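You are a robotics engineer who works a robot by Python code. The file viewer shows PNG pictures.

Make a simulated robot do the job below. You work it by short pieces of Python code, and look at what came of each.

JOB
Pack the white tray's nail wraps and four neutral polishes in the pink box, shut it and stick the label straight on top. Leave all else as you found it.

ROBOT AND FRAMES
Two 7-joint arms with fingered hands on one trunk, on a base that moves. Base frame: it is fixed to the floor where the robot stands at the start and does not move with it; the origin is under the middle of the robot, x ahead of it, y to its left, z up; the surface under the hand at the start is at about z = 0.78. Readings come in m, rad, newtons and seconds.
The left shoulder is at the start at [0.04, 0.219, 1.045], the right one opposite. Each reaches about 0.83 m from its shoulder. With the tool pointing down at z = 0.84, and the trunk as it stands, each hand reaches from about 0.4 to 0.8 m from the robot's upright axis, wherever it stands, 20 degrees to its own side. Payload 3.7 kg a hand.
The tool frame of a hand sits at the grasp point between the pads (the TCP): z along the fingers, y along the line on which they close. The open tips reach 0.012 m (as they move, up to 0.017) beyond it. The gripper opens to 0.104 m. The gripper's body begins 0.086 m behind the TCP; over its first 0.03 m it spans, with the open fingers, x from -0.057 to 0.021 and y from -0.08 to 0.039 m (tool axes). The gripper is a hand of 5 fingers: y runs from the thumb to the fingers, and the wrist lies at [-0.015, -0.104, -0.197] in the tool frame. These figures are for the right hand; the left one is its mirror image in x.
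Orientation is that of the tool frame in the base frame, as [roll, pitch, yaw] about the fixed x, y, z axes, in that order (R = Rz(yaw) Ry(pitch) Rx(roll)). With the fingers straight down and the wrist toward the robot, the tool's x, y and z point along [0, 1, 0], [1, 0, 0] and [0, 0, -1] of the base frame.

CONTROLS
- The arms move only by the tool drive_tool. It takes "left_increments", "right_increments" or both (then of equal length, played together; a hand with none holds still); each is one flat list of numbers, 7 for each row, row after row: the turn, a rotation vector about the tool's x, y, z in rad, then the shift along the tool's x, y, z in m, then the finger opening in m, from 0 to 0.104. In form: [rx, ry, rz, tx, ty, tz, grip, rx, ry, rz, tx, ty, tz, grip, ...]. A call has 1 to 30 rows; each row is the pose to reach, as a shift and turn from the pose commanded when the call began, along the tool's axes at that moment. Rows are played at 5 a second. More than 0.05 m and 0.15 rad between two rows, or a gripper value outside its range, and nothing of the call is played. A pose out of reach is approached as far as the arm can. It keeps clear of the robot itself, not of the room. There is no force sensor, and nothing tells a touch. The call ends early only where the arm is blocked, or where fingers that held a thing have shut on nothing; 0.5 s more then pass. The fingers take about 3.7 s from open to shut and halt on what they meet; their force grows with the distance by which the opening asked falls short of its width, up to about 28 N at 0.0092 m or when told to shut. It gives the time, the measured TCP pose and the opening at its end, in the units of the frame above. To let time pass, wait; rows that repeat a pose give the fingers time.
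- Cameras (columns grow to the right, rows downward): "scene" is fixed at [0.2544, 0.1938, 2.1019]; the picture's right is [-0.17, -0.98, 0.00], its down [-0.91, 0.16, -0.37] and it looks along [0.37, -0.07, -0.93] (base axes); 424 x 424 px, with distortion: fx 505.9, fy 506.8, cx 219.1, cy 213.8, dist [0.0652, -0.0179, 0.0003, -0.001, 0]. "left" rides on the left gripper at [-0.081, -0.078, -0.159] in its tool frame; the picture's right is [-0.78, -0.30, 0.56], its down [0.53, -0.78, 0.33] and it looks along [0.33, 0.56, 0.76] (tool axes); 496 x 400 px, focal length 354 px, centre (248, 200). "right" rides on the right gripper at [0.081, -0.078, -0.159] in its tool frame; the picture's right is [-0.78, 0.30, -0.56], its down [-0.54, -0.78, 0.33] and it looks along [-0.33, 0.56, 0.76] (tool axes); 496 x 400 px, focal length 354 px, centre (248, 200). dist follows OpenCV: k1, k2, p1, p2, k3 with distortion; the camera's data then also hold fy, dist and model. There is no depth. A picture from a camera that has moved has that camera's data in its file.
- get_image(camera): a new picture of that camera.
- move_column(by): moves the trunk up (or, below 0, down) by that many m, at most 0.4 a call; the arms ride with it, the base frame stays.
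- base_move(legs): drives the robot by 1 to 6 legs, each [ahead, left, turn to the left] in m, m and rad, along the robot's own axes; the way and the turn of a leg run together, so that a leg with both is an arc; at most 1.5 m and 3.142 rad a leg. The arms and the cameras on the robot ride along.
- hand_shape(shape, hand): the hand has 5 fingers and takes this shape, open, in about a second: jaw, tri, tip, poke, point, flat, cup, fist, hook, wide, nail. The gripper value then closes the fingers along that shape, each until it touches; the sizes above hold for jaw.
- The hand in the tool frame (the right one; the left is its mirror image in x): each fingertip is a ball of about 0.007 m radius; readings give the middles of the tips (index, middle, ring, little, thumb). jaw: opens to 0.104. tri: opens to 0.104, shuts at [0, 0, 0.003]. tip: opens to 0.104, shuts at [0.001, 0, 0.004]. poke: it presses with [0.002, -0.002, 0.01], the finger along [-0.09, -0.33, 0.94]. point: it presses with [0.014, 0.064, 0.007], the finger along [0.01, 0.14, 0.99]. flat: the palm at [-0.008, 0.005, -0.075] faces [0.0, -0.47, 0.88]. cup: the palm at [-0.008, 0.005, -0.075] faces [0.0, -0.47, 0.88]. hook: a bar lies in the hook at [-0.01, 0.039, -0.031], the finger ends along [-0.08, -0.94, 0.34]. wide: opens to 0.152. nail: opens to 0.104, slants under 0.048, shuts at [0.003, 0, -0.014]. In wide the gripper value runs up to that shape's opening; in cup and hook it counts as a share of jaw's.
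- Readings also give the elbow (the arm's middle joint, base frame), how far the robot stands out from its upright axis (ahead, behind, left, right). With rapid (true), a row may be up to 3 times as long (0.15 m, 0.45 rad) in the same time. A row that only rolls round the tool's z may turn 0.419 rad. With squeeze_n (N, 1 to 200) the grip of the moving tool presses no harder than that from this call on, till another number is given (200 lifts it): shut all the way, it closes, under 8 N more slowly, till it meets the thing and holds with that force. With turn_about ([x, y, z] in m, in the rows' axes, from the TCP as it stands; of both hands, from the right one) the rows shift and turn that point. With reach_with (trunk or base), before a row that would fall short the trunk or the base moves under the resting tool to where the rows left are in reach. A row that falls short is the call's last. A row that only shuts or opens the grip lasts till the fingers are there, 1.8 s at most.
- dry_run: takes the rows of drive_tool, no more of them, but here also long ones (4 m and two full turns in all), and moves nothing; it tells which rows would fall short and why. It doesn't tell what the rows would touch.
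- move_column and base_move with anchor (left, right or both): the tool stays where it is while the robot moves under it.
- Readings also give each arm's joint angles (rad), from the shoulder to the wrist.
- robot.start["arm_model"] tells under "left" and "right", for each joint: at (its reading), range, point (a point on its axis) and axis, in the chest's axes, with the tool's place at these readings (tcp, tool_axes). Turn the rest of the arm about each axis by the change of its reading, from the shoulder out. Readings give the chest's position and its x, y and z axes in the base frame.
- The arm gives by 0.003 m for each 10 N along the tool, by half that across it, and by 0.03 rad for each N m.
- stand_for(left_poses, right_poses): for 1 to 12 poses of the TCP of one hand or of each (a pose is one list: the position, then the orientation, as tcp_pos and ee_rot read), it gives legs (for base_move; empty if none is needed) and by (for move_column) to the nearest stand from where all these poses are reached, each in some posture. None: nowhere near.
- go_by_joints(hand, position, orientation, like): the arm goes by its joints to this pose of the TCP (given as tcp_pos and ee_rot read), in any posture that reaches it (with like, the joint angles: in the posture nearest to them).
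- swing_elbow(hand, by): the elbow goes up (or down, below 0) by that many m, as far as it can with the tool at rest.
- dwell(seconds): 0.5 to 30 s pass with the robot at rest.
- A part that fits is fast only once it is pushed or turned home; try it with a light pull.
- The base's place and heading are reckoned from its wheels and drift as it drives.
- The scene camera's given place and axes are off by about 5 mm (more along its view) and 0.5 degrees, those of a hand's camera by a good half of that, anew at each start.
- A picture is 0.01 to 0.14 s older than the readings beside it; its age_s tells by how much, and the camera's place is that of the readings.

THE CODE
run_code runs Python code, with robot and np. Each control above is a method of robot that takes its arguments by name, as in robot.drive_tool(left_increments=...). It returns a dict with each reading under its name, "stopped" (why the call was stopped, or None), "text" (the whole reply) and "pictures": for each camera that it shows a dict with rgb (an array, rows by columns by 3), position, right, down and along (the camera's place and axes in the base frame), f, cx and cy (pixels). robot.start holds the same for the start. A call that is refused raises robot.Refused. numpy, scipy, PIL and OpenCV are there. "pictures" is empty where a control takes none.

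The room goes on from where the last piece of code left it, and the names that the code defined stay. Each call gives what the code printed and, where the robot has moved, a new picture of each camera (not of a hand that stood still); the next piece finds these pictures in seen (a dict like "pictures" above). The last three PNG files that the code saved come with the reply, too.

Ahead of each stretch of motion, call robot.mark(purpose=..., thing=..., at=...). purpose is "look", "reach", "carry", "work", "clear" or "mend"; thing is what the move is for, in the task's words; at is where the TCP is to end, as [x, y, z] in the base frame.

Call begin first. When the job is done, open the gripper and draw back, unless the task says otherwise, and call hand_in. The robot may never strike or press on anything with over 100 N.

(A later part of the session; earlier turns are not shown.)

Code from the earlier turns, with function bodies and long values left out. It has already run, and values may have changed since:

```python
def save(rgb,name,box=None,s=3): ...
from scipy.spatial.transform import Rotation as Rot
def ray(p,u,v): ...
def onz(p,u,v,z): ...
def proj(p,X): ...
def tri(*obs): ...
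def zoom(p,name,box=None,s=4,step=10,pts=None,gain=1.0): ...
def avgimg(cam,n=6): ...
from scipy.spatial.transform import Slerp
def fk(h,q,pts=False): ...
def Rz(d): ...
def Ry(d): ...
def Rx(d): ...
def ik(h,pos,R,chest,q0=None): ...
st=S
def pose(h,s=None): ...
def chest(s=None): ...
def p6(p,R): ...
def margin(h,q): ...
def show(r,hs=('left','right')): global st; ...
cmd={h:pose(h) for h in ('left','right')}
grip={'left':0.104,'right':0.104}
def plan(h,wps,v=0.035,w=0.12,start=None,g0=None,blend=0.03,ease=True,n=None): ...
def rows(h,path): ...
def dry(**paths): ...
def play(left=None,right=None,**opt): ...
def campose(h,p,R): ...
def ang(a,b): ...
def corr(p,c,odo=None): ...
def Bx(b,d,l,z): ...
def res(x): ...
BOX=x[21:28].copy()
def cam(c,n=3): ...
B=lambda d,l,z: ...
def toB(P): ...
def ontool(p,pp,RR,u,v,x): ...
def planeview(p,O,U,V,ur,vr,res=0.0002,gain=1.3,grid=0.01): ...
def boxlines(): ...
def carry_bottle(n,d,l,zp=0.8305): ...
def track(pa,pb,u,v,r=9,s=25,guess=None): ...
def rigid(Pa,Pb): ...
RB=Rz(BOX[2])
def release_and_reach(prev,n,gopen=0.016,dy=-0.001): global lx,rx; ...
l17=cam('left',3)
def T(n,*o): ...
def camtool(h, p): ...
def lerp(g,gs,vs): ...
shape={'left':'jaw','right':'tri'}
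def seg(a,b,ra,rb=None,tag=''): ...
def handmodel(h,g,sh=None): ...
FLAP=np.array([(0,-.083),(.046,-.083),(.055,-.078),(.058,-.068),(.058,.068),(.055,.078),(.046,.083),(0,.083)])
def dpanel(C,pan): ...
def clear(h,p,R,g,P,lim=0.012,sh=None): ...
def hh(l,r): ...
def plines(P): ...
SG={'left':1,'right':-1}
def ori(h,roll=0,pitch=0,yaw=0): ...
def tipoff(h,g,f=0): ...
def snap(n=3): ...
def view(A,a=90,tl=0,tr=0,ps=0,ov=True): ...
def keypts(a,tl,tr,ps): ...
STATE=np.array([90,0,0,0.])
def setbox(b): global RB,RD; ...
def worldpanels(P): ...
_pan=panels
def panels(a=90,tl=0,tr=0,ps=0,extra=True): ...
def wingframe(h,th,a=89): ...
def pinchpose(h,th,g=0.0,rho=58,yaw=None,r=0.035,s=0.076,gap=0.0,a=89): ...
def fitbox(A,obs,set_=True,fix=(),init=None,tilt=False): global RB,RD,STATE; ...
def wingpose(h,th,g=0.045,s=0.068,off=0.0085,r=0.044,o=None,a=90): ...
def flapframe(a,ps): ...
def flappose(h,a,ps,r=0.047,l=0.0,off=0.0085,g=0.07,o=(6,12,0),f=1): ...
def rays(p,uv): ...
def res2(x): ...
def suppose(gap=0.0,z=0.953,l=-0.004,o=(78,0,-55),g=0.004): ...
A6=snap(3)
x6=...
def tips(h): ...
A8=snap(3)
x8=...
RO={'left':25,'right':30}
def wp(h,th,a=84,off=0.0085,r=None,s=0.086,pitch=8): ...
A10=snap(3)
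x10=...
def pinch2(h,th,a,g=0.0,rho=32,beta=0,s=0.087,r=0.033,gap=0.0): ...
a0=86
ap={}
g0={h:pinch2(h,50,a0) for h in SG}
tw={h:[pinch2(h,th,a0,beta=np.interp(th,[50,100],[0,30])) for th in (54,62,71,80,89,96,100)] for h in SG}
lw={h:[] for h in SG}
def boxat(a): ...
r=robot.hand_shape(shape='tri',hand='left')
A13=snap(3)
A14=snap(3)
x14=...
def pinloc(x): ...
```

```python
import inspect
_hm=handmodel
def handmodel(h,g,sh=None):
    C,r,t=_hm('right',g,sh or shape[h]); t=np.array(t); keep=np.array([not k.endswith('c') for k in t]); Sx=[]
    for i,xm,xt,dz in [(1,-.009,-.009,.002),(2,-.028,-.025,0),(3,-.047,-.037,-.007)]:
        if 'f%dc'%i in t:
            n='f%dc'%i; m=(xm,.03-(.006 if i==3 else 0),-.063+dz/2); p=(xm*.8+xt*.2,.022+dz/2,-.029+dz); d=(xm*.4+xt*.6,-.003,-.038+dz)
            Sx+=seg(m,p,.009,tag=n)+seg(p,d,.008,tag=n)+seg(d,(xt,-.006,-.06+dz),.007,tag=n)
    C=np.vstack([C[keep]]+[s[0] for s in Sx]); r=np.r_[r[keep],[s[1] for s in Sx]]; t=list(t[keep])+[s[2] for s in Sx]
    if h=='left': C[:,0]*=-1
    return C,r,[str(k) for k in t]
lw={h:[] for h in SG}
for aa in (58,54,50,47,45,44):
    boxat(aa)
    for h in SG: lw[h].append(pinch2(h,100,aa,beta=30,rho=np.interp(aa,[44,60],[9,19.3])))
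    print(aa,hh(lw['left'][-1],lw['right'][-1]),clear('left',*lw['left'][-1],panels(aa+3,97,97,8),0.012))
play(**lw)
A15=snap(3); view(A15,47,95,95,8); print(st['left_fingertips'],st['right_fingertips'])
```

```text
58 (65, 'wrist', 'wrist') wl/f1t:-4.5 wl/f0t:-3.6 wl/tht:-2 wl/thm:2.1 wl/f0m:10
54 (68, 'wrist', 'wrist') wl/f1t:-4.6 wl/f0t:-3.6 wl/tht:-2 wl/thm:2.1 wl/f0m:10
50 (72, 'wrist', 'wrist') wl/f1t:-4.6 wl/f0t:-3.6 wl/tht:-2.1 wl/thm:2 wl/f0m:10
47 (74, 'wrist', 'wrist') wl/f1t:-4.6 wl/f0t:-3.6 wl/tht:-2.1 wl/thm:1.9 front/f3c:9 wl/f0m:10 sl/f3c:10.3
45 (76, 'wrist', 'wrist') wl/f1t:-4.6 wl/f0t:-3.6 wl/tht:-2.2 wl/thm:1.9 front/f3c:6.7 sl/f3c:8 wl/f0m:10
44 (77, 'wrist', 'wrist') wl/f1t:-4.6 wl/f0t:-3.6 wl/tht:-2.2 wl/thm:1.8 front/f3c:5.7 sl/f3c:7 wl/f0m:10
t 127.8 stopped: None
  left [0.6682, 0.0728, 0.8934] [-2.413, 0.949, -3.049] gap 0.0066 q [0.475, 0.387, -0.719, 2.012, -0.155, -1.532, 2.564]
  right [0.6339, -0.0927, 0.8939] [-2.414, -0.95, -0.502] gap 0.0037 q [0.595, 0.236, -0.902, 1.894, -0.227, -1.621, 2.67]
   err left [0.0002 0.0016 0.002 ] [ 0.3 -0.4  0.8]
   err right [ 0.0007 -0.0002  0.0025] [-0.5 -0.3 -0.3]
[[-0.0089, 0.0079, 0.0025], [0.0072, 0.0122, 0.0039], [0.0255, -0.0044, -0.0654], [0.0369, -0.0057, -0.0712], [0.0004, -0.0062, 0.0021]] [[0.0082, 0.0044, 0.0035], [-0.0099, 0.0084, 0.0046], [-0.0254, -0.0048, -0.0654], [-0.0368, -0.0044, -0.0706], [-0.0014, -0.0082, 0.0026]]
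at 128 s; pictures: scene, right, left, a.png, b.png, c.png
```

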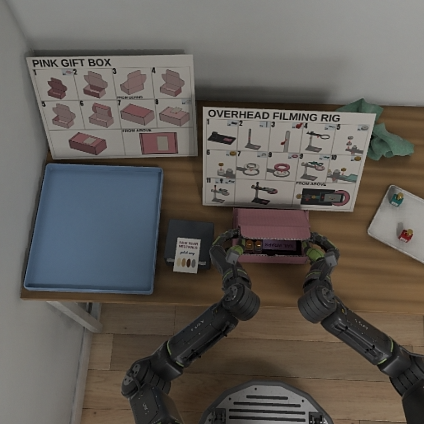

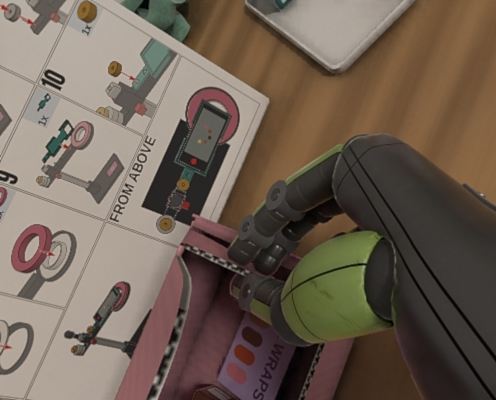

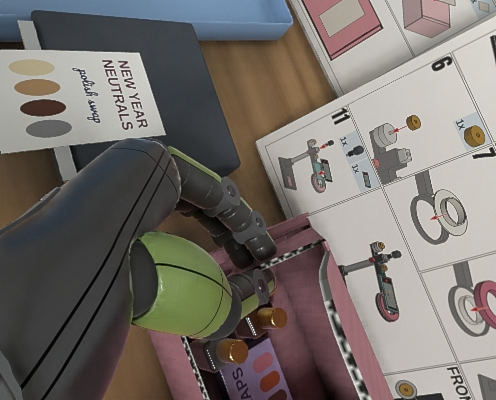

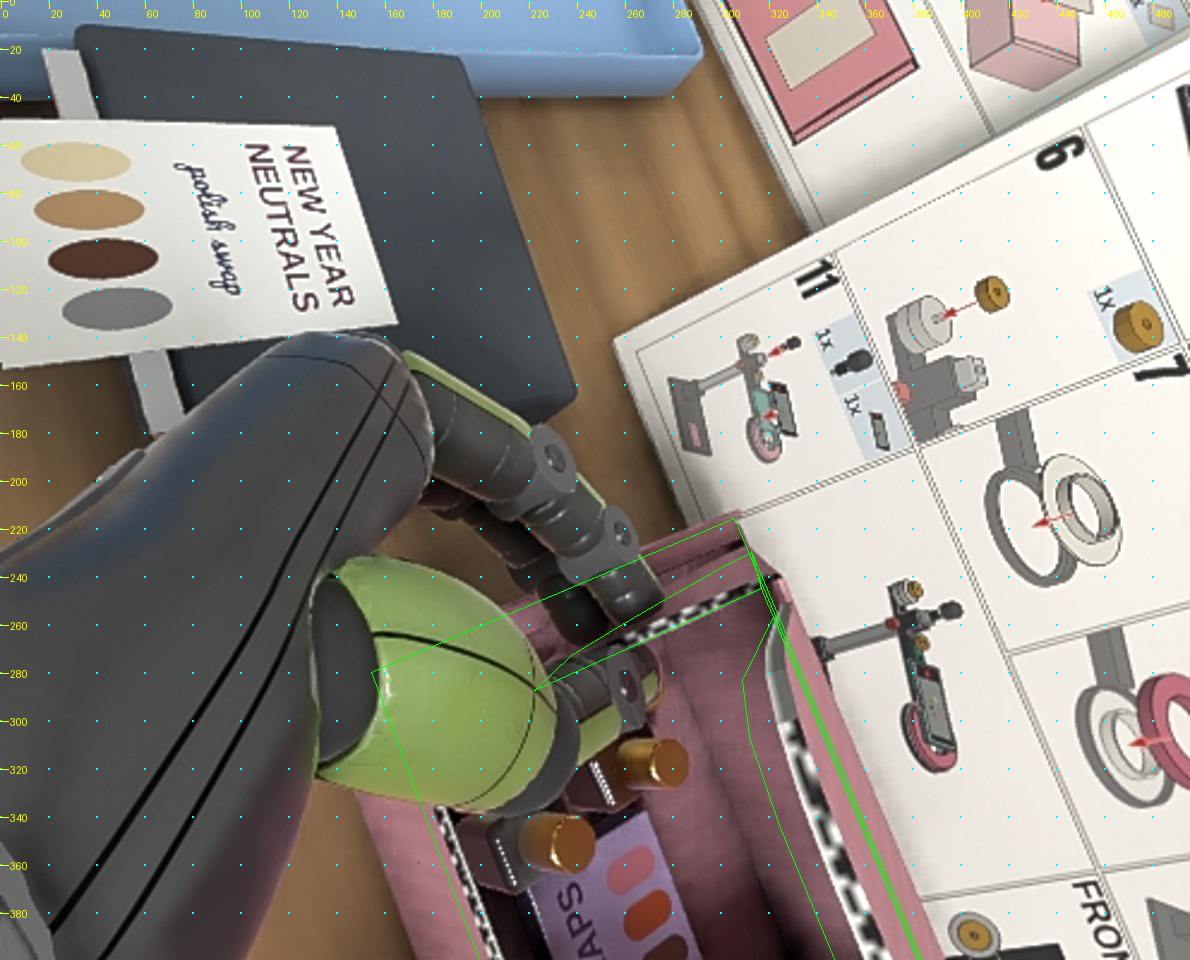

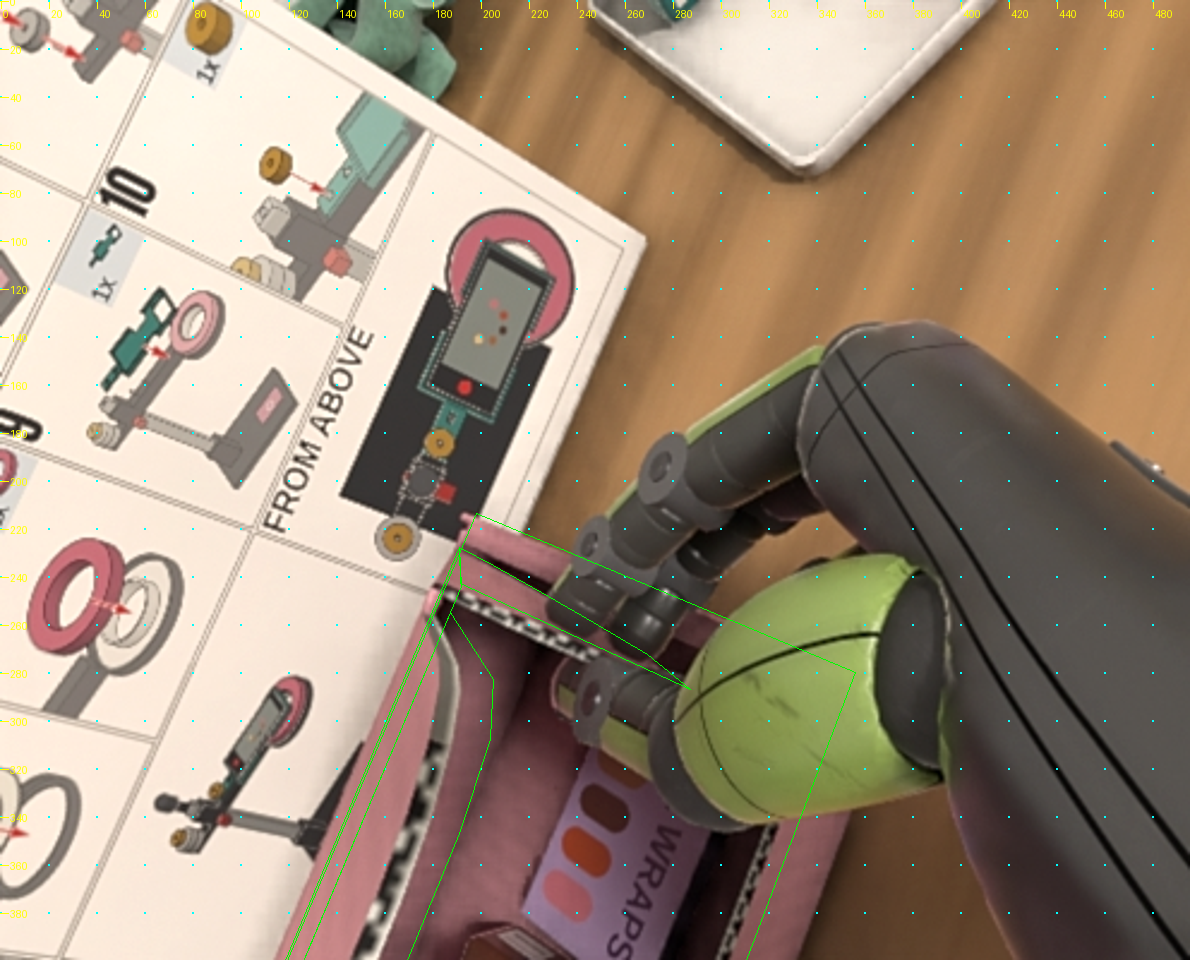

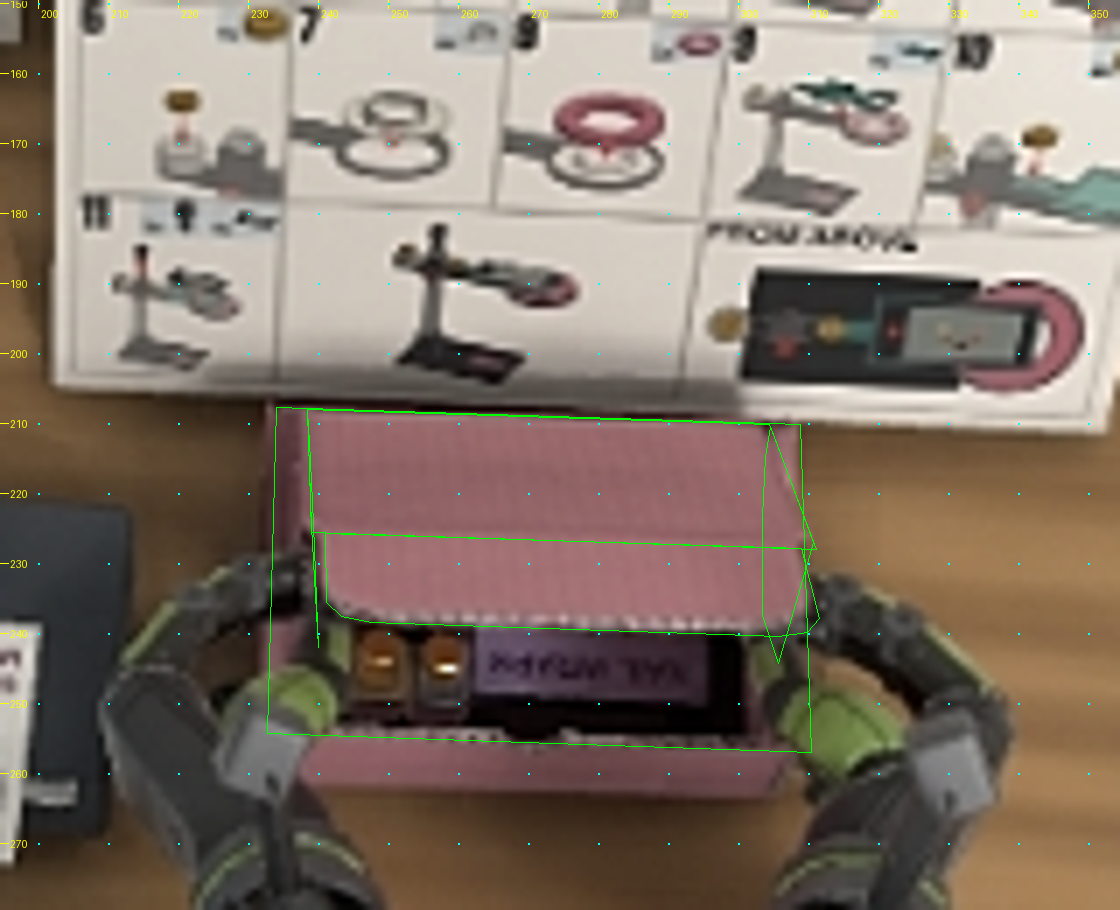

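```python
x15=fitbox(A15,[('l','lidL',324,240),('l','wrootL-wtopL',262,265),('l','BtL',307,213),('l','FiL-FiR',184,340),('l','FiL-FiR',204,396),('l','ftopL-ftopR',330,304),('l','ftopL-ftopR',365,395),
 ('r','lidR',180,244),('r','wrootR-wtopR',245,272),('r','BtR',195,215),('r','FiL-FiR',321,346),('r','FiL-FiR',303,397),('r','ftopL-ftopR',180,314),('r','ftopL-ftopR',153,396),
 ('s','FbL-FbR',240,262),('s','FbL-FbR',302,263.3),('s','notchL',266.3,254),('s','notchR',275.5,254.3),('s','ftopL-ftopR',250,237.3),('s','ftopL-ftopR',302,238.7),('s','BtL',232.5,206.7)],init=[49,95,95,8],tilt=True)
pinloc(x15)
def flaplen(A,x,c,u,v,ps):
    best=[]
    for L_ in np.arange(.045,.065,.0005):
        O,U,N=flapframe(x[3],ps); a,b=proj(A[c],np.array([Bx(x,*(O+L_*U+[0,s*.06,0])) for s in (1,-1)])); t=(b-a)/np.linalg.norm(b-a); best.append((abs(t[0]*(v-a[1])-t[1]*(u-a[0])),L_))
    return round(min(best)[1],4)
print(flaplen(A6,x6,'right',150,140,0),flaplen(A6,x6,'left',280,170,0),flaplen(A8,x8,'right',140,147,8),flaplen(A8,x8,'left',280,183,8),flaplen(A10,x10,'right',210,7,8),flaplen(A10,x10,'left',280,8,8))
print([toB([0.8105,0.1503,.782]),toB([0.7185,-0.2608,.782])])
for h in SG: print(h,toB(cmd[h][0]),RB.T@cmd[h][1])
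# label geometry from these views
for n,o in dict(BL=[(A13['left'],100.5,111.5),(A14['left'],121.3,78.5),(A15['left'],139.3,52.3)],BR=[(A15['left'],165.7,134.3),(A10['left'],158.5,373.7),(l17,221.7,131.5)],stripL=[(A13['left'],5.5,105.5),(A14['left'],8.3,57),(A15['left'],17.5,20.3)],stripL2=[(A13['left'],17,103.5),(A14['left'],22.3,57),(A15['left'],32.3,20.7)],blkBL=[(A13['left'],157,72),(A14['left'],176,46),(A15['left'],192,23)],brown=[(A13['left'],19,172),(A14['left'],27,135),(A15['left'],42.7,107.3)]).items(): print(n,tri(*o))
```

```text
fit [  0.6123  -0.001  -11.7199  50.1822  93.5966  94.9253   7.9384  -1.8721
   0.0023] res [ 0.2 -0.1  0.  -0.  -0.3  0.1  0.8 -1.2  0.3  0.1  0.2 -0.  -0.5 -0.1
 -0.4  0.1 -1.   2.1  0.3 -0.4 -0.3  0.5  0.3  0.5  0.6  0.4  0.9  1. ]
left 0 [0.0846 0.0333 0.005 ]
left 1 [0.077  0.0482 0.0063]
left 4 [ 0.0894  0.0429 -0.0081]
right 0 [0.0857 0.0333 0.0039]
right 1 [0.078  0.0501 0.0052]
right 4 [ 0.09    0.0435 -0.0075]
0.06 0.065 0.061 0.065 0.062 0.0605
[array([0.1634, 0.1884, 0.782 ]), array([ 0.1568, -0.2328,  0.782 ])]
left [0.0399 0.082  0.8914] [[-0.564   0.3085  0.766 ]
 [-0.1688  0.865  -0.4726]
 [-0.8084 -0.3958 -0.4358]]
right [ 0.0391 -0.0853  0.8914] [[ 0.5623  0.3     0.7706]
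 [-0.1743 -0.8679  0.4651]
 [ 0.8084 -0.3958 -0.4358]]
BL (array([0.7041, 0.2293, 0.8552]), [0.0003, 0.0011, 0.0007])
BR (array([0.6878, 0.1722, 0.8517]), [0.001, 0.0007, 0.0003])
stripL (array([0.6451, 0.2671, 0.8534]), [0.0003, 0.0008, 0.0006])
stripL2 (array([0.6529, 0.2656, 0.8527]), [0.0002, 0.001, 0.0008])
blkBL (array([0.7625, 0.2438, 0.8513]), [0.0006, 0.0007, 0.001])
brown (array([0.6302, 0.2132, 0.8531]), [0.0005, 0.0008, 0.0004])
at 128 s; pictures: none, as the robot has not moved
```

```python
FLAP[:]=np.array([(0,-.083),(.042,-.083),(.054,-.076),(.06,-.063),(.06,.063),(.054,.076),(.042,.083),(0,.083)])
x15b=fitbox(A15,[('l','lidL',324,240),('l','wrootL-wtopL',262,265),('l','BtL',307,213),('l','FiL-FiR',184,340),('l','FiL-FiR',204,396),('l','ftopL-ftopR',330,304),('l','ftopL-ftopR',365,395),
 ('r','lidR',180,244),('r','wrootR-wtopR',245,272),('r','BtR',195,215),('r','FiL-FiR',321,346),('r','FiL-FiR',303,397),('r','ftopL-ftopR',180,314),('r','ftopL-ftopR',153,396),
 ('s','FbL-FbR',240,262),('s','FbL-FbR',302,263.3),('s','notchL',266.3,254),('s','notchR',275.5,254.3),('s','ftopL-ftopR',250,237.3),('s','ftopL-ftopR',302,238.7),('s','BtL',232.5,206.7)],init=[49,95,95,8])
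aL=STATE[0]
TO=dict(g=0.09,o=(33,24,12),l=-0.035,f=4)
def thumbpose(a,ps,r=0.053,off=0.009,**k): return flappose('left',a,ps,r=r,off=off,**{**TO,**k})
e=thumbpose(aL,8,off=0.016); print(toB(e[0]))
R0=cmd['left'][1]; sl=Slerp([0,1],Rot.from_matrix([R0,e[1]])); print(np.degrees(Rot.from_matrix(R0.T@e[1]).magnitude()))
def th_at(d,l,z,f,g): R=sl(f).as_matrix(); return (B(d,l,z)-R@tipoff('left',g,4),R,g)
pl=[(*cmd['left'],0.018)]+plan('left',[(B(0.008,0.083,0.905),R0,0.022),th_at(-0.012,0.105,0.925,0.18,0.035),th_at(-0.012,0.112,0.985,0.5,0.06),th_at(0.0,0.06,1.003,0.8,0.085),e],g0=0.018,blend=0.02,n=15)
rr=(*cmd['right'],0.0)
for w in pl: print(hh(w,rr),clear('left',*w,panels(aL,90,94,8),0.012))
print(max(Rot.from_matrix(a[1].T@b[1]).magnitude() for a,b in zip(pl,pl[1:])),max(np.linalg.norm(a[0]-b[0]) for a,b in zip(pl,pl[1:])))
q=st['left_joint angles']; fl=[]
for ps in (8,25,40,50):
    w=thumbpose(aL-1,ps); fl.append(w); q,er_=ik('left',*w[:2],chest(),q); print(ps,margin('left',q),hh(w,rr),clear('left',*w,panels(aL-1,90,94,ps),0.012),'|',clear('right',*rr,{'flap':panels(aL-1,90,94,ps)['flap']},0.012))
def holdpose(gap=0.0,o=(52,0,24),g=0.085,l=-0.062,z=0.843):
    R=ori('right',*o); return B(0.1305+0.007+gap,l,z)-R@tipoff('right',g,0),R,g
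hp=holdpose(); print(toB(hp[0]),ik('right',*hp[:2],chest(),st['right_joint angles']))
def pan2(*a):
    P=panels(*a); P['back']=(np.array([.129,0,0]),np.array([0,1.,0]),np.array([0,0,1.]),np.array([(-.1,.782),(.1,.782),(.1,.853),(-.1,.853)])); return P
for a,ps in [(44,45),(40,70),(35,95),(31,110),(24,108)]:
    w=thumbpose(a,ps,r=0.046); q,er_=ik('left',*w[:2],chest(),q); print(a,ps,margin('left',q),hh(w,hp),clear('left',*w,pan2(a,90,90,ps),0.012),'|',clear('right',*hp,pan2(a,90,90,ps),0.012))
dry(left=pl+fl)
```

```text
fit [  0.61    -0.0005 -11.7579  49.0062  93.9112  95.0733   8.7648  -0.0001
   0.    ] res [ 0.1 -0.3  0.  -0.9  0.   0.6  1.2 -1.2  0.3  0.2  0.1  0.   0.5  0.2
 -0.1  0.5 -1.1  2.1 -0.4 -1.2 -0.2  0.2  0.4  0.2  0.9  0.7  0.9  1.4]
[ 0.0682 -0.0323  1.0126]
83.97768905867859
(77, 'wrist', 'wrist') wl/f1t:-2.8 wl/f0t:0.3 front/f3c:4.6 sl/f3c:5.7
(78, 'wrist', 'wrist') wl/f1t:-1.2 wl/f0t:1.7
(97, 'wrist', 'wrist') 
(129, 'wrist', 'wrist') 
(154, 'wrist', 'wrist') 
(170, 'tht', 'thm') 
(174, 'tht', 'thm') 
(179, 'tht', 'thm') 
(175, 'tht', 'wrist') 
(164, 'tht', 'wrist') 
(154, 'tht', 'wrist') flap/tht:8.8
(140, 'tht', 'thm') flap/tht:7.6
(119, 'tht', 'thm') flap/tht:5.8
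(94, 'tht', 'thm') flap/tht:4.8
(75, 'tht', 'thenar') flap/tht:6.2
(67, 'tht', 'thenar') flap/tht:7
0.12165762625488862 0.03548347432434244
8 (0.63, 3) (60, 'tht', 'thenar') flap/tht:0 flap/thm:10 | 
25 (0.59, 3) (50, 'tht', 'thenar') flap/tht:-0 | 
40 (0.57, 3) (41, 'tht', 'thm') flap/tht:-0 | flap/thenar:9.4
50 (0.57, 3) (36, 'tht', 'thm') flap/tht:0 | flap/thenar:2.8 flap/thm:8.1
[ 0.0953 -0.0898  0.838 ] (array([ 0.8264,  0.1109, -0.1505,  0.8284,  1.1929, -1.2847, -0.183 ]), 0.000177371885833879)
44 45 (0.58, 3) (116, 'f0t', 'palm') flap/tht:0 | back/f0t:0 sr/tht:3.8 lid/f0t:4.2 back/f1t:4.5 back/f0m:6.4 lid/f0m:6.4 back/f2c:6.8 sr/f2c:10.7
40 70 (0.59, 3) (98, 'f0t', 'palm') flap/tht:-0 flap/f3c:6 lid/f3c:6 flap/f2c:9.2 lid/f2c:9.2 | back/f0t:0 sr/tht:3.8 lid/f0t:4.2 back/f1t:4.5 back/f0m:6.4 lid/f0m:6.4 back/f2c:6.8 sr/f2c:10.7
35 95 (0.65, 3) (78, 'f1t', 'f0t') lid/f3c:-7.5 lid/f2c:-5.6 flap/f3c:-1.9 flap/f2c:-1.3 flap/tht:-0 flap/palm:10.2 lid/palm:10.2 flap/thm:10.8 | back/f0t:0 sr/tht:3.8 lid/f0t:4.2 back/f1t:4.5 back/f0m:6.4 lid/f0m:6.4 back/f2c:6.8 sr/f2c:10.7
31 110 (0.71, 3) (63, 'f1t', 'f0t') lid/f3c:-8.3 lid/f2c:-6.3 flap/thenar:-0.1 lid/thenar:-0.1 flap/tht:0 flap/palm:3.9 lid/palm:3.9 flap/f3c:5.5 flap/f2c:6 flap/thm:6.1 lid/thm:10 front/tht:11.1 | back/f0t:0 sr/tht:3.8 lid/f0t:4.2 back/f1t:4.5 back/f0m:6.4 lid/f0m:6.4 back/f2c:6.8 sr/f2c:10.7 wr/tht:11.8
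24 108 (0.72, 3) (53, 'f1t', 'f0t') lid/f3c:-9.4 lid/f2c:-9 flap/thenar:-4.2 lid/thenar:-4.2 front/tht:-3.8 flap/tht:-0 flap/palm:2.7 lid/palm:2.7 flap/thm:4.7 lid/thm:6.5 flap/f3c:8.8 flap/f2c:9 | back/f0t:0 sr/tht:3.8 lid/f0t:4.2 back/f1t:4.5 back/f0m:6.4 lid/f0m:6.4 back/f2c:6.8 sr/f2c:10.7 wr/tht:11.8
every row is in reach
left fingertips at the last pose, as now bent (base frame): [[0.649, -0.049, 0.977], [0.659, -0.039, 0.968], [0.638, 0.02, 1.006], [0.639, 0.033, 1.003], [0.639, -0.04, 0.968]]
at 128 s; pictures: scene
```

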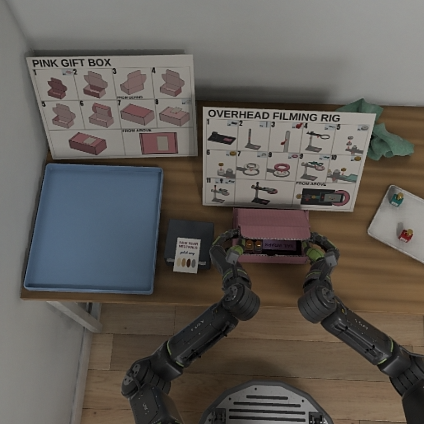

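```python
e=thumbpose(aL,8,r=0.05,off=0.022)
pl=plan('left',[(B(0.008,0.083,0.905),R0,0.022),th_at(-0.016,0.105,0.925,0.18,0.035),th_at(-0.016,0.114,0.992,0.5,0.06),th_at(0.004,0.06,1.012,0.8,0.085),e],g0=0.018,blend=0.02,n=15)
fl=[thumbpose(aL-0.5,ps,r=np.interp(ps,[8,50],[0.051,0.048])) for ps in (6,16,27,38,46,50)]
robot.mark(purpose='reach',thing='pink box front flap',at=list(e[0]))
play(left=[(*cmd['left'],0.018)]+pl,right=[(*cmd['right'],0.0)],squeeze_n=200)
A16=dict(left=cam('left',1))
robot.mark(purpose='work',thing='pink box front flap',at=list(fl[-1][0]))
play(left=fl)
A17=snap(2); view(A17,aL,90,95,48); print(st['left_fingertips'],st['right_fingertips'])
```

```text
t 132.0 stopped: None
  left [0.678, -0.0463, 1.0151] [2.723, 0.577, 1.154] gap 0.0903 q [1.058, 0.534, -0.979, 1.845, 0.538, -1.002, 1.314]
  right [0.6339, -0.0927, 0.8934] [-2.414, -0.947, -0.499] gap 0.0034 q [0.593, 0.239, -0.902, 1.897, -0.223, -1.62, 2.667]
   err left [ 0.0017  0.0009 -0.0001] [-0.   0.  -0.1]
   err right [ 0.0007 -0.0002  0.002 ] [-0.4 -0.1 -0.1]
t 133.7 stopped: None
  left [0.6497, -0.0409, 0.9769] [2.729, 0.588, 1.16] gap 0.0914 q [0.951, 0.571, -1.004, 1.941, 0.424, -0.986, 1.393]
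   err left [-0.0014  0.0011  0.0041] [-0.5  0.6  0. ]
[[-0.0088, 0.0515, 0.0034], [0.0076, 0.052, 0.0034], [0.0256, -0.0068, -0.0546], [0.0373, -0.0091, -0.0619], [-0.0051, -0.053, 0.0045]] [[0.0077, 0.0052, 0.0033], [-0.0093, 0.0076, 0.0022], [-0.0254, -0.0048, -0.0654], [-0.0368, -0.0044, -0.0706], [-0.002, -0.0062, 0.0014]]
at 134 s; pictures: scene, left, a.png, b.png, c.png
```

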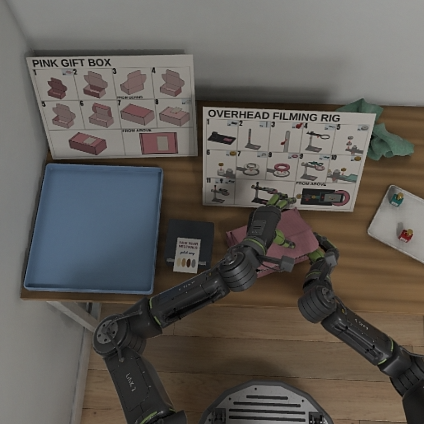

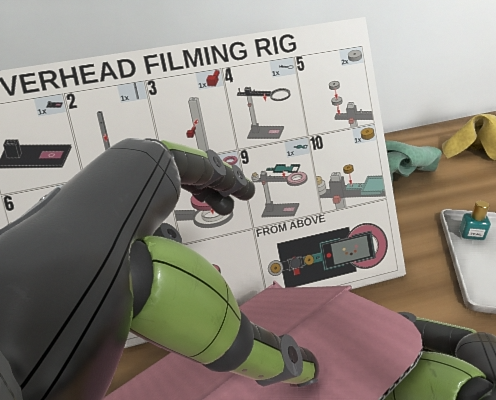

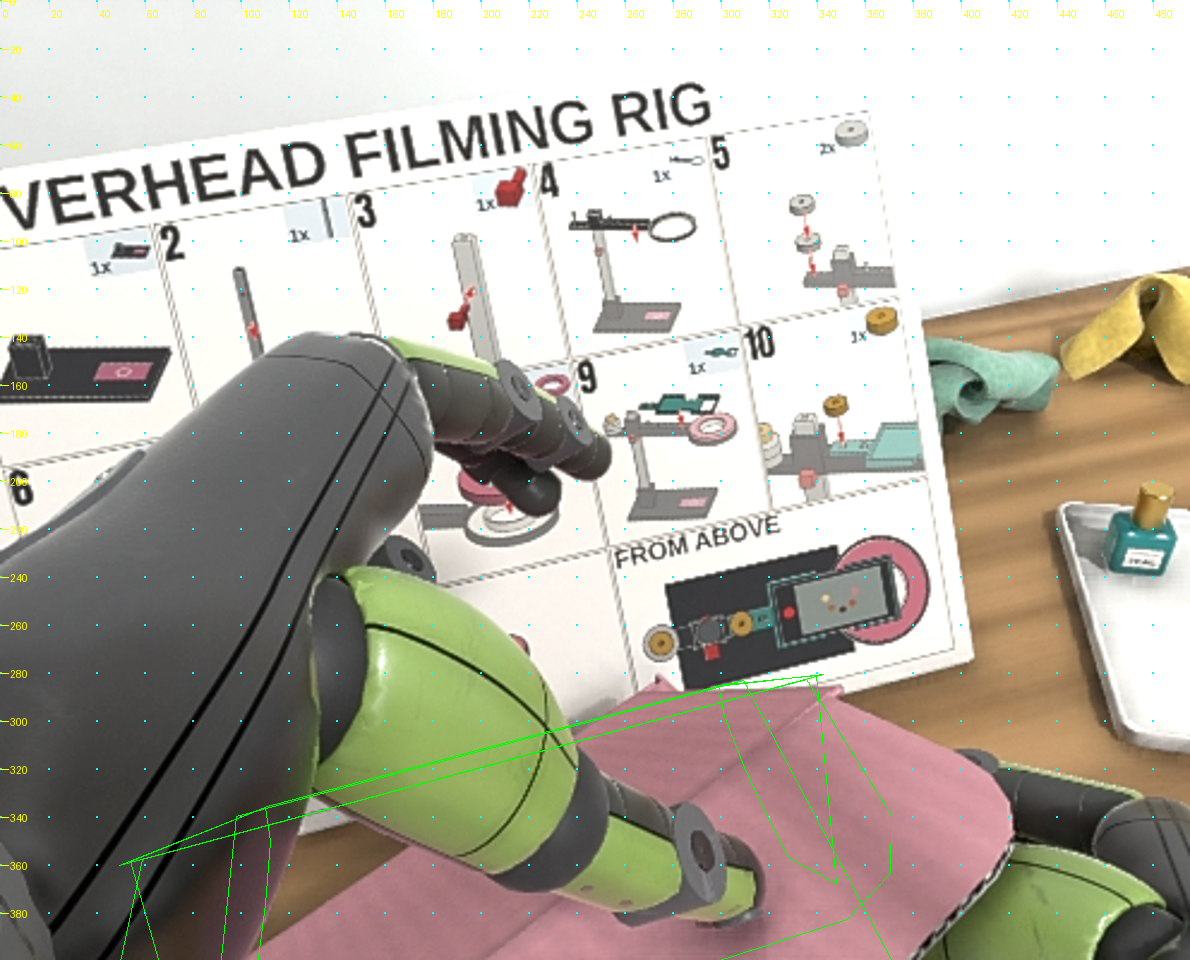

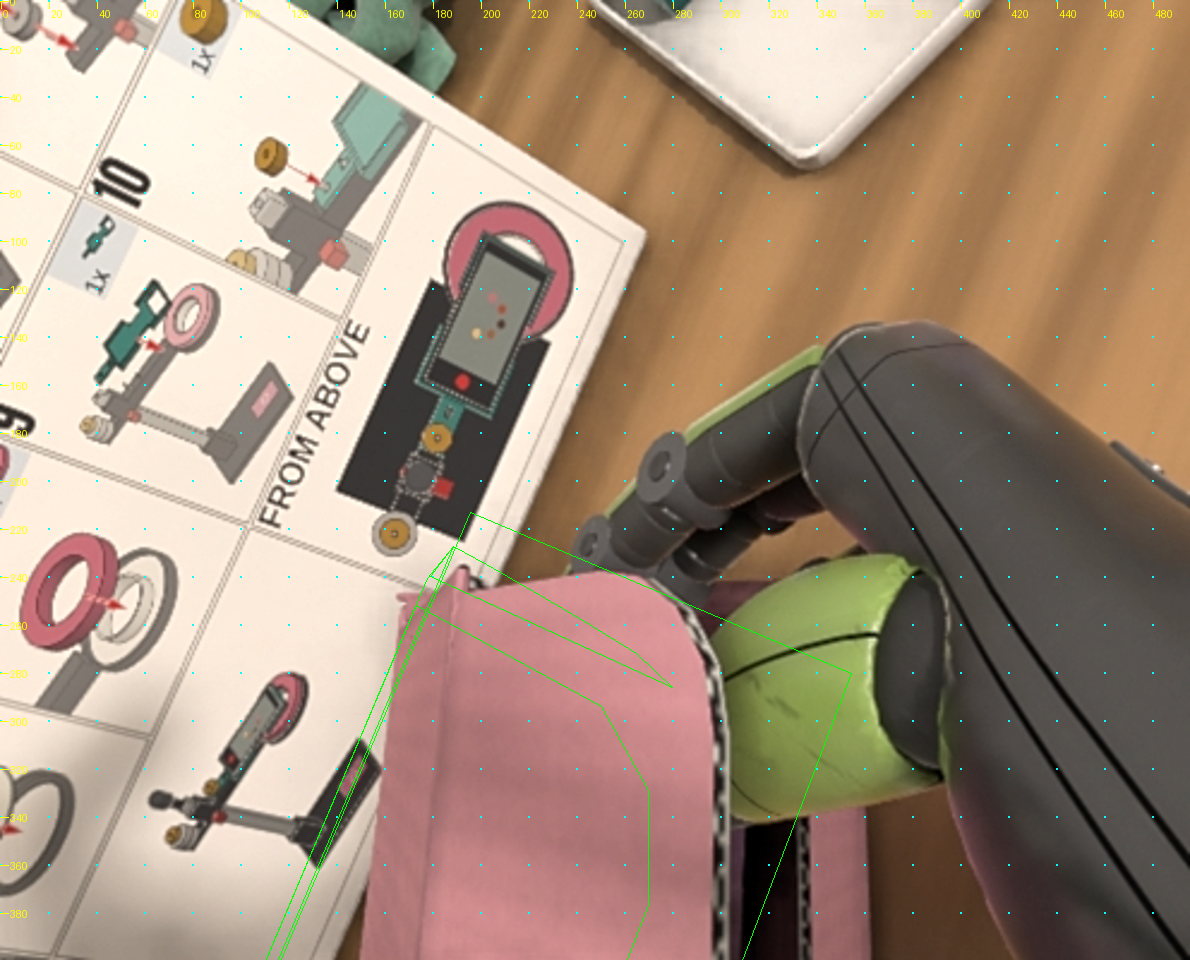

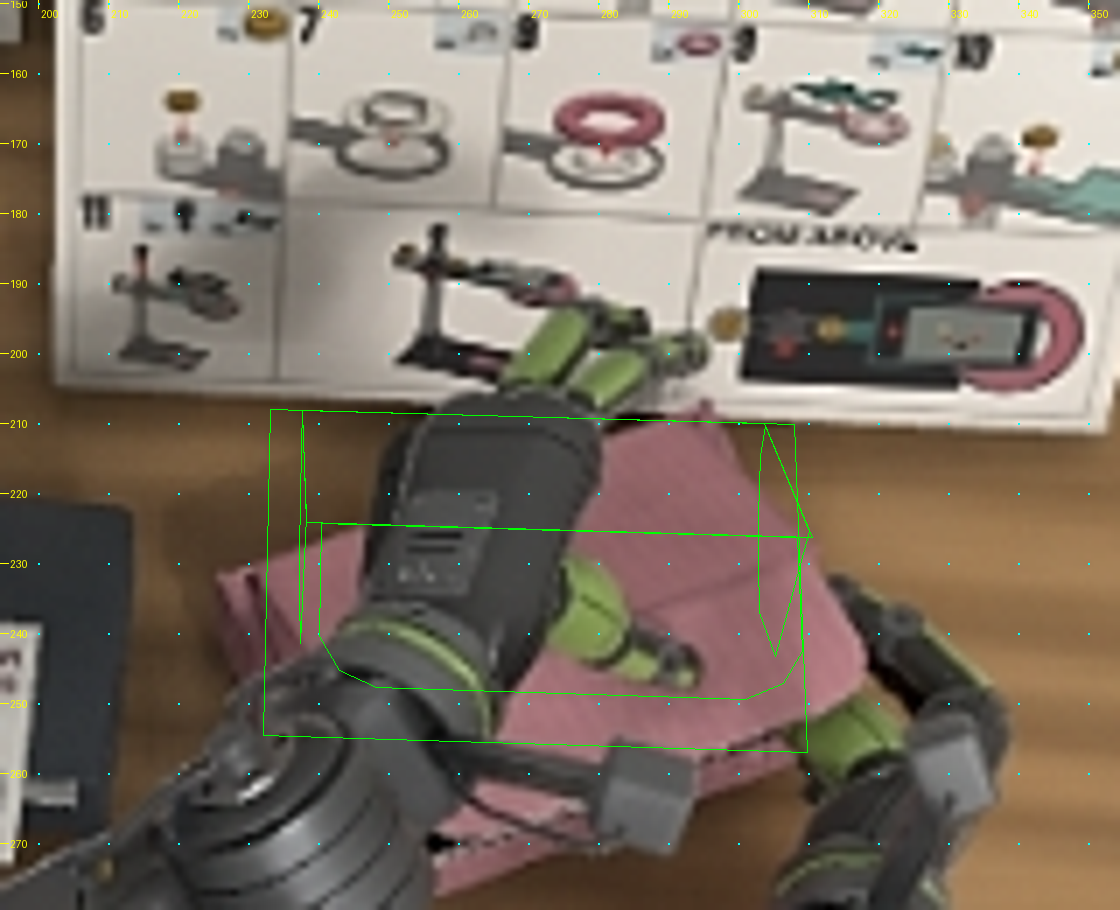

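```python
BOX15=BOX[:3].copy(); setbox(np.array([0.575,-0.01,8.0]))
obs17=[('l','lidR',351,286),('l','BtR',276,281),('l','hingeL-hingeR',120,386),('l','hingeL-hingeR',240,303),('l','lidL-lidR',200,392),('l','ftopL-ftopR',383,397),('l','lidR-fsideR',405,313),
 ('r','lidR',193,236),('r','BtR',165,248),('r','hingeL-hingeR',151,395),('r','lidL-lidR',174,395),('r','ftopL-ftopR',300,330),('r','ftopL-ftopR',300.5,395),('r','FiL-FiR',334,345),('r','FiL-FiR',335,395),
 ('s','BtL',225,231.5),('s','BtR',296,206.5),('s','lidR',310.5,226.5),('s','notchR',261,269.3),('s','FbL-FbR',257,277.5),('s','ftopL-ftopR',305,254.5)]
obs17=[o for o in obs17 if o[1]!='lidR-fsideR']
x17=fitbox(A17,obs17,init=[45,90,90,30],tilt=True)
pinloc(x17); print(tips('left'),tips('right'))
O,U,N=flapframe(STATE[0],STATE[3]); t=tips('left')[4]-O; print('thumb on flap',t@U,t@N,t[1])
print(clear('right',*pose('right'),0.003,panels(*STATE),0.01))
view(A17,*STATE); zoom(A16['left'],'c.png',None,2,20,gain=1.1)
```

```text
fit [ 0.5892 -0.018  10.5019 47.6182 90.     90.     28.8371 -5.4381  0.0077] res [-0.4 -0.  -0.5  0.3  0.3 -1.  -3.6  1.  -1.4  0.7  0.8  0.1  1.1  0.1
 -0.7 -0.  -0.2 -0.   1.1  0.   0.2  0.3  1.6  2.  28.9 -9.1  0.7  1.5]
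left 0 [ 0.1275 -0.0729 -0.1468]
left 1 [ 0.1155 -0.0729 -0.1356]
left 4 [ 0.1607  0.0194 -0.1106]
right 0 [0.0922 0.0405 0.0002]
right 1 [ 0.0876  0.0566 -0.0037]
right 4 [ 0.094   0.0463 -0.0136]
[[ 0.0969 -0.0588  0.9964]
 [ 0.105  -0.0476  0.9874]
 [ 0.0586  0.0215  1.002 ]
 [ 0.0617  0.0351  1.0004]
 [ 0.0063 -0.0226  0.9586]] [[ 0.0369 -0.0882  0.8938]
 [ 0.0281 -0.0843  0.8795]
 [-0.0387 -0.0761  0.9008]
 [-0.0485 -0.0729  0.8937]
 [ 0.0314 -0.0744  0.8912]]
thumb on flap 0.042384457896411314 0.001176393709209588 -0.02259911737942648
wr/f1t:-6.4 wr/f0t:-4.7 wr/f1m:4.7 wr/f0m:5.5 wr/tht:7.4
at 134 s; pictures: a.png, b.png, c.png
```

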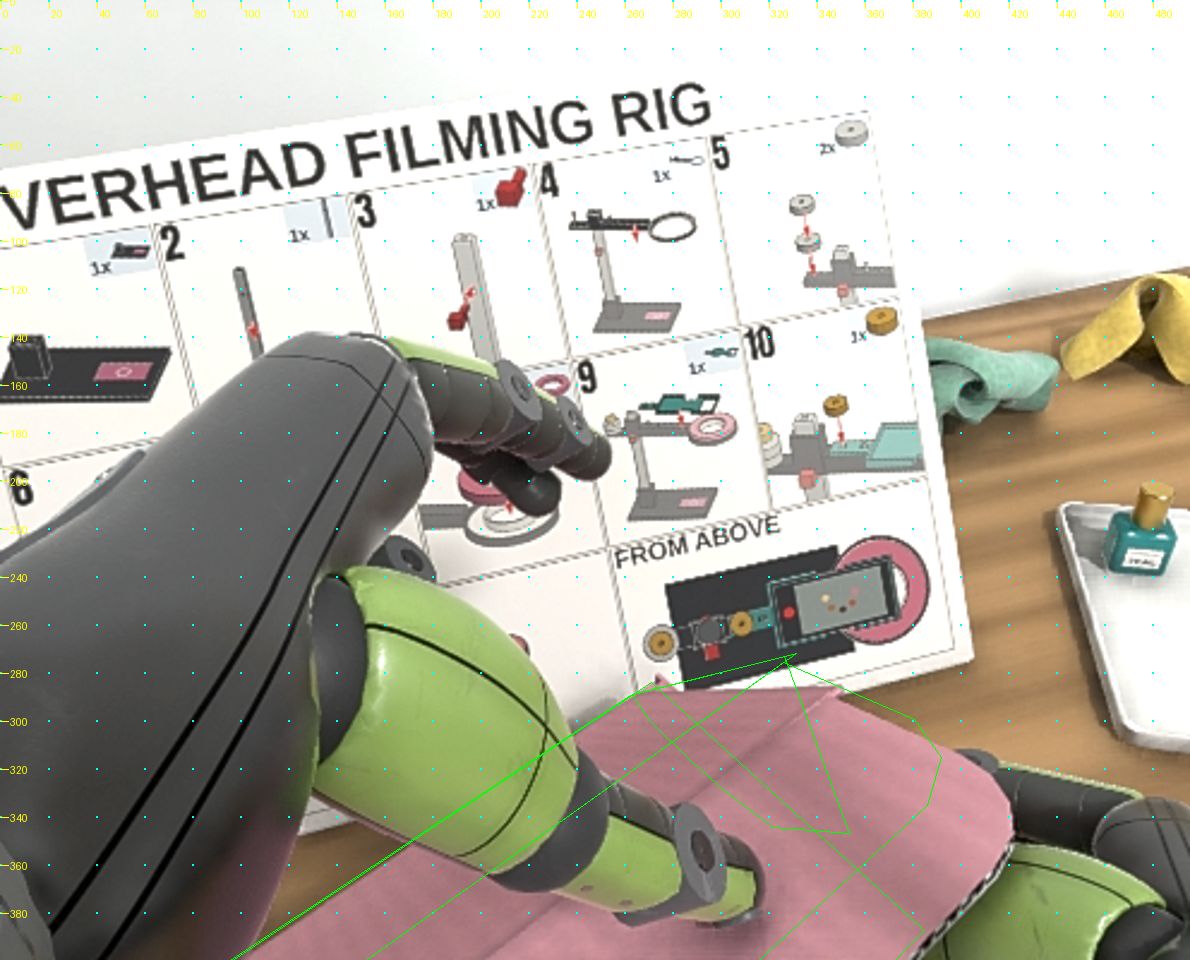

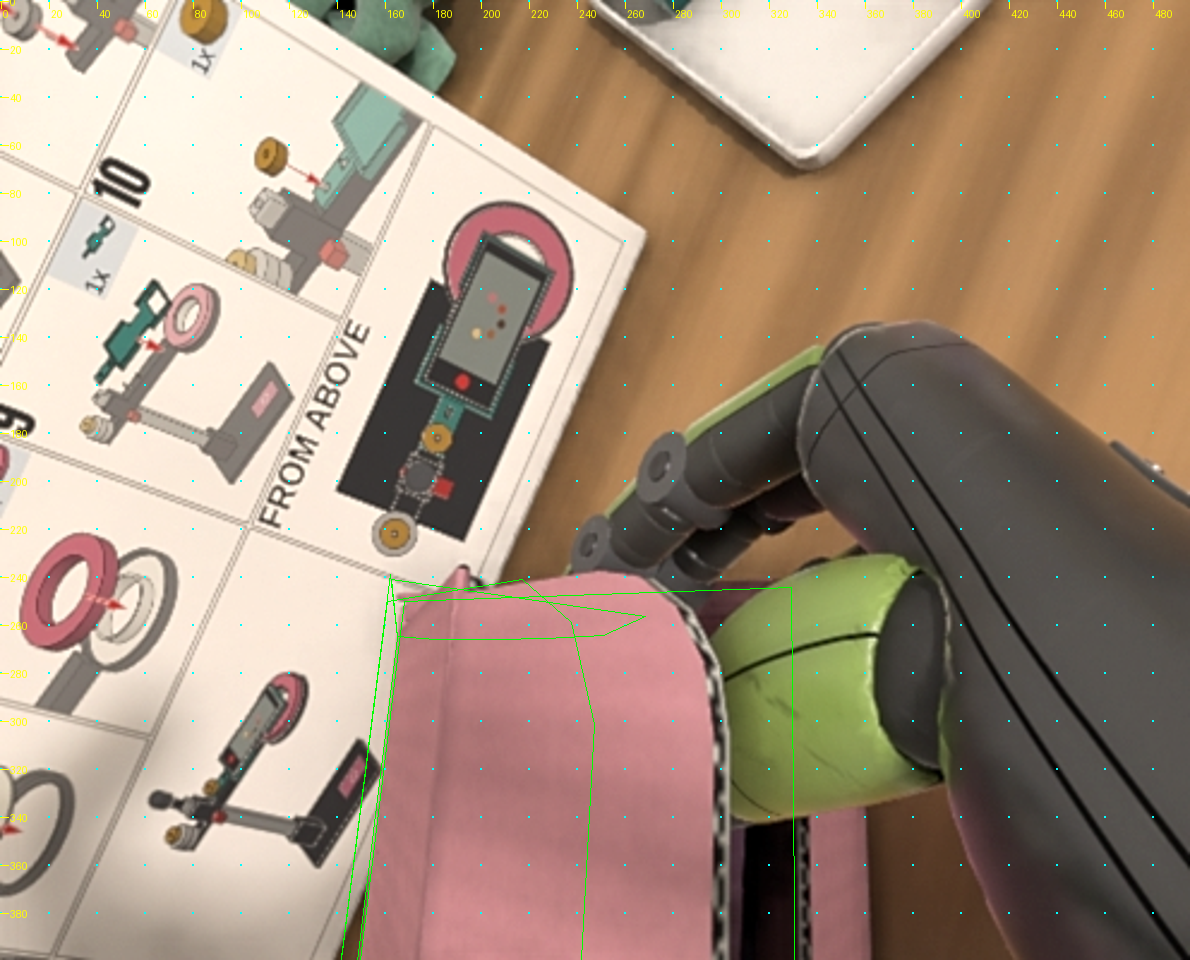

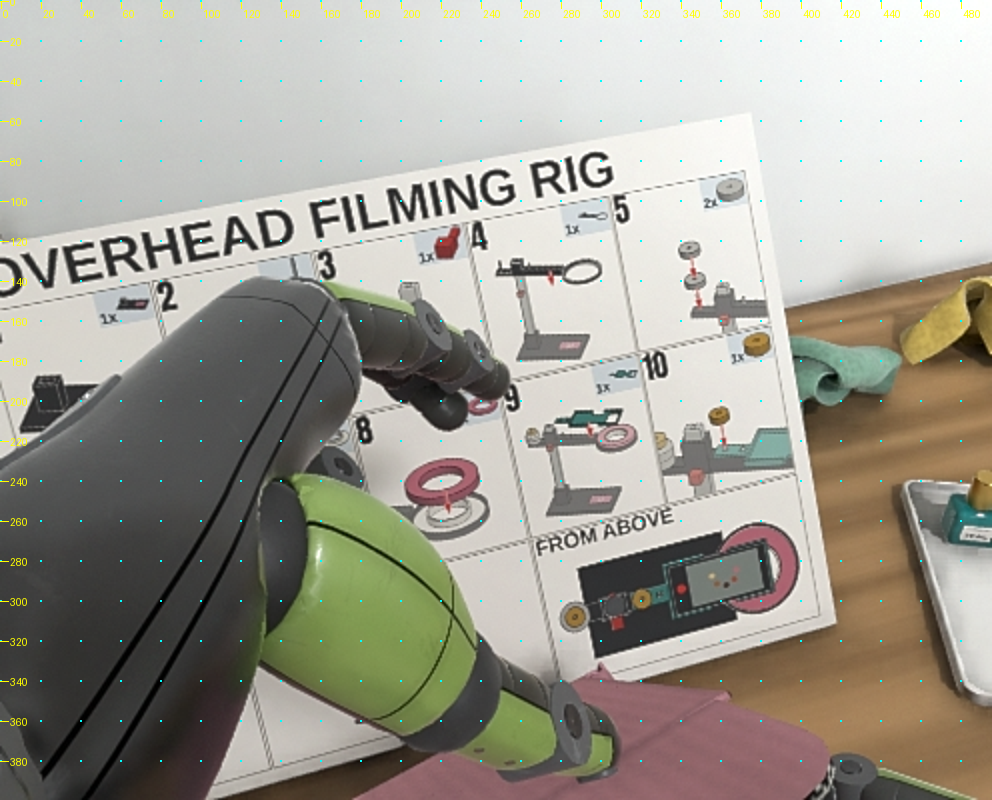

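```python
def tiltpt(x,v): piv=np.array([.13,0,.782]); return Bx(x,*(Ry(x[7])@(np.array(v)-piv)+piv+[0,0,x[8]]))
def viewx(A,x):
    L=[[tiltpt(x,O+a*U+b*V) for a,b in list(poly)+[poly[0]]] for O,U,V,poly in _pan(*x[3:7],False).values()]
    L+=[[tiltpt(x,v) for v in [(0,.1,z),(0,-.1,z),(.13,-.1,z),(.13,.1,z),(0,.1,z)]] for z in (.782,.852)]
    zoom(A['left'],'a.png',None,2.4,20,gain=1.2,pts=L); zoom(A['right'],'b.png',None,2.4,20,gain=1.3,pts=L); zoom(A['scene'],'c.png',(195,180,355,310),7,10,gain=1.5,pts=L)
obs17=[o for o in obs17 if o[1]!='notchR']
x17=fitbox(A17,obs17,init=[45,90,90,30],tilt=True)
viewx(A17,x17)
piv=np.array([.13,0,.782]); untilt=lambda x,v:(v-piv-[0,0,x[8]])@Ry(x[7])+piv
O,U,N=flapframe(STATE[0],STATE[3]); t=untilt(x17,tips('left')[4])-O; print('thumb on flap',t@U,t@N,t[1])
O,U,V,N=wingframe('right',90,STATE[0]); print((untilt(x17,tips('right'))-O)@np.array([U,V,N]).T)
C,rr_,tg=handmodel('right',0.003); C=untilt(x17,toB(pose('right')[0]+C@pose('right')[1].T))
for k,pn in _pan(*STATE).items():
    d=dpanel(C,pn)-rr_; print(k,round(d.min()*1000,1),tg[d.argmin()])
print('table edge',toB([0.6343,0.6515+.005,.78]),toB([0.4419,-0.2643+.005,.78]))
```

```text
fit [ 0.5884 -0.0186 10.6285 46.9138 90.     90.     28.8554 -4.7441  0.0075] res [-0.3 -0.2 -0.5  0.3  0.1 -1.  -3.7  1.  -1.4  0.2  0.8 -0.   1.   0.1
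 -0.7 -0.1  0.1  0.2  1.2  0.1  0.2  0.2  1.8  1.9  0.3  1.5]
thumb on flap 0.027807340917703996 0.009725606783060215 -0.022138644606467896
[[ 0.0859  0.0325 -0.0002]
 [ 0.0829  0.049  -0.0042]
 [ 0.1467  0.078  -0.0125]
 [ 0.1492  0.0899 -0.0157]
 [ 0.0883  0.0381 -0.014 ]]
lid 24.0 f0t
wl 137.8 thm
wr -8.3 f1t
flap 2.6 thenar
front 13.1 f3c
sl 157.9 palm
sr 13.0 f2c
sheet 128.1 f0t
table 76.3 f3c
block 216.8 tht
table edge [0.1696 0.655  0.78  ] [-0.1884 -0.2096  0.78  ]
at 134 s; pictures: a.png, b.png, c.png
```

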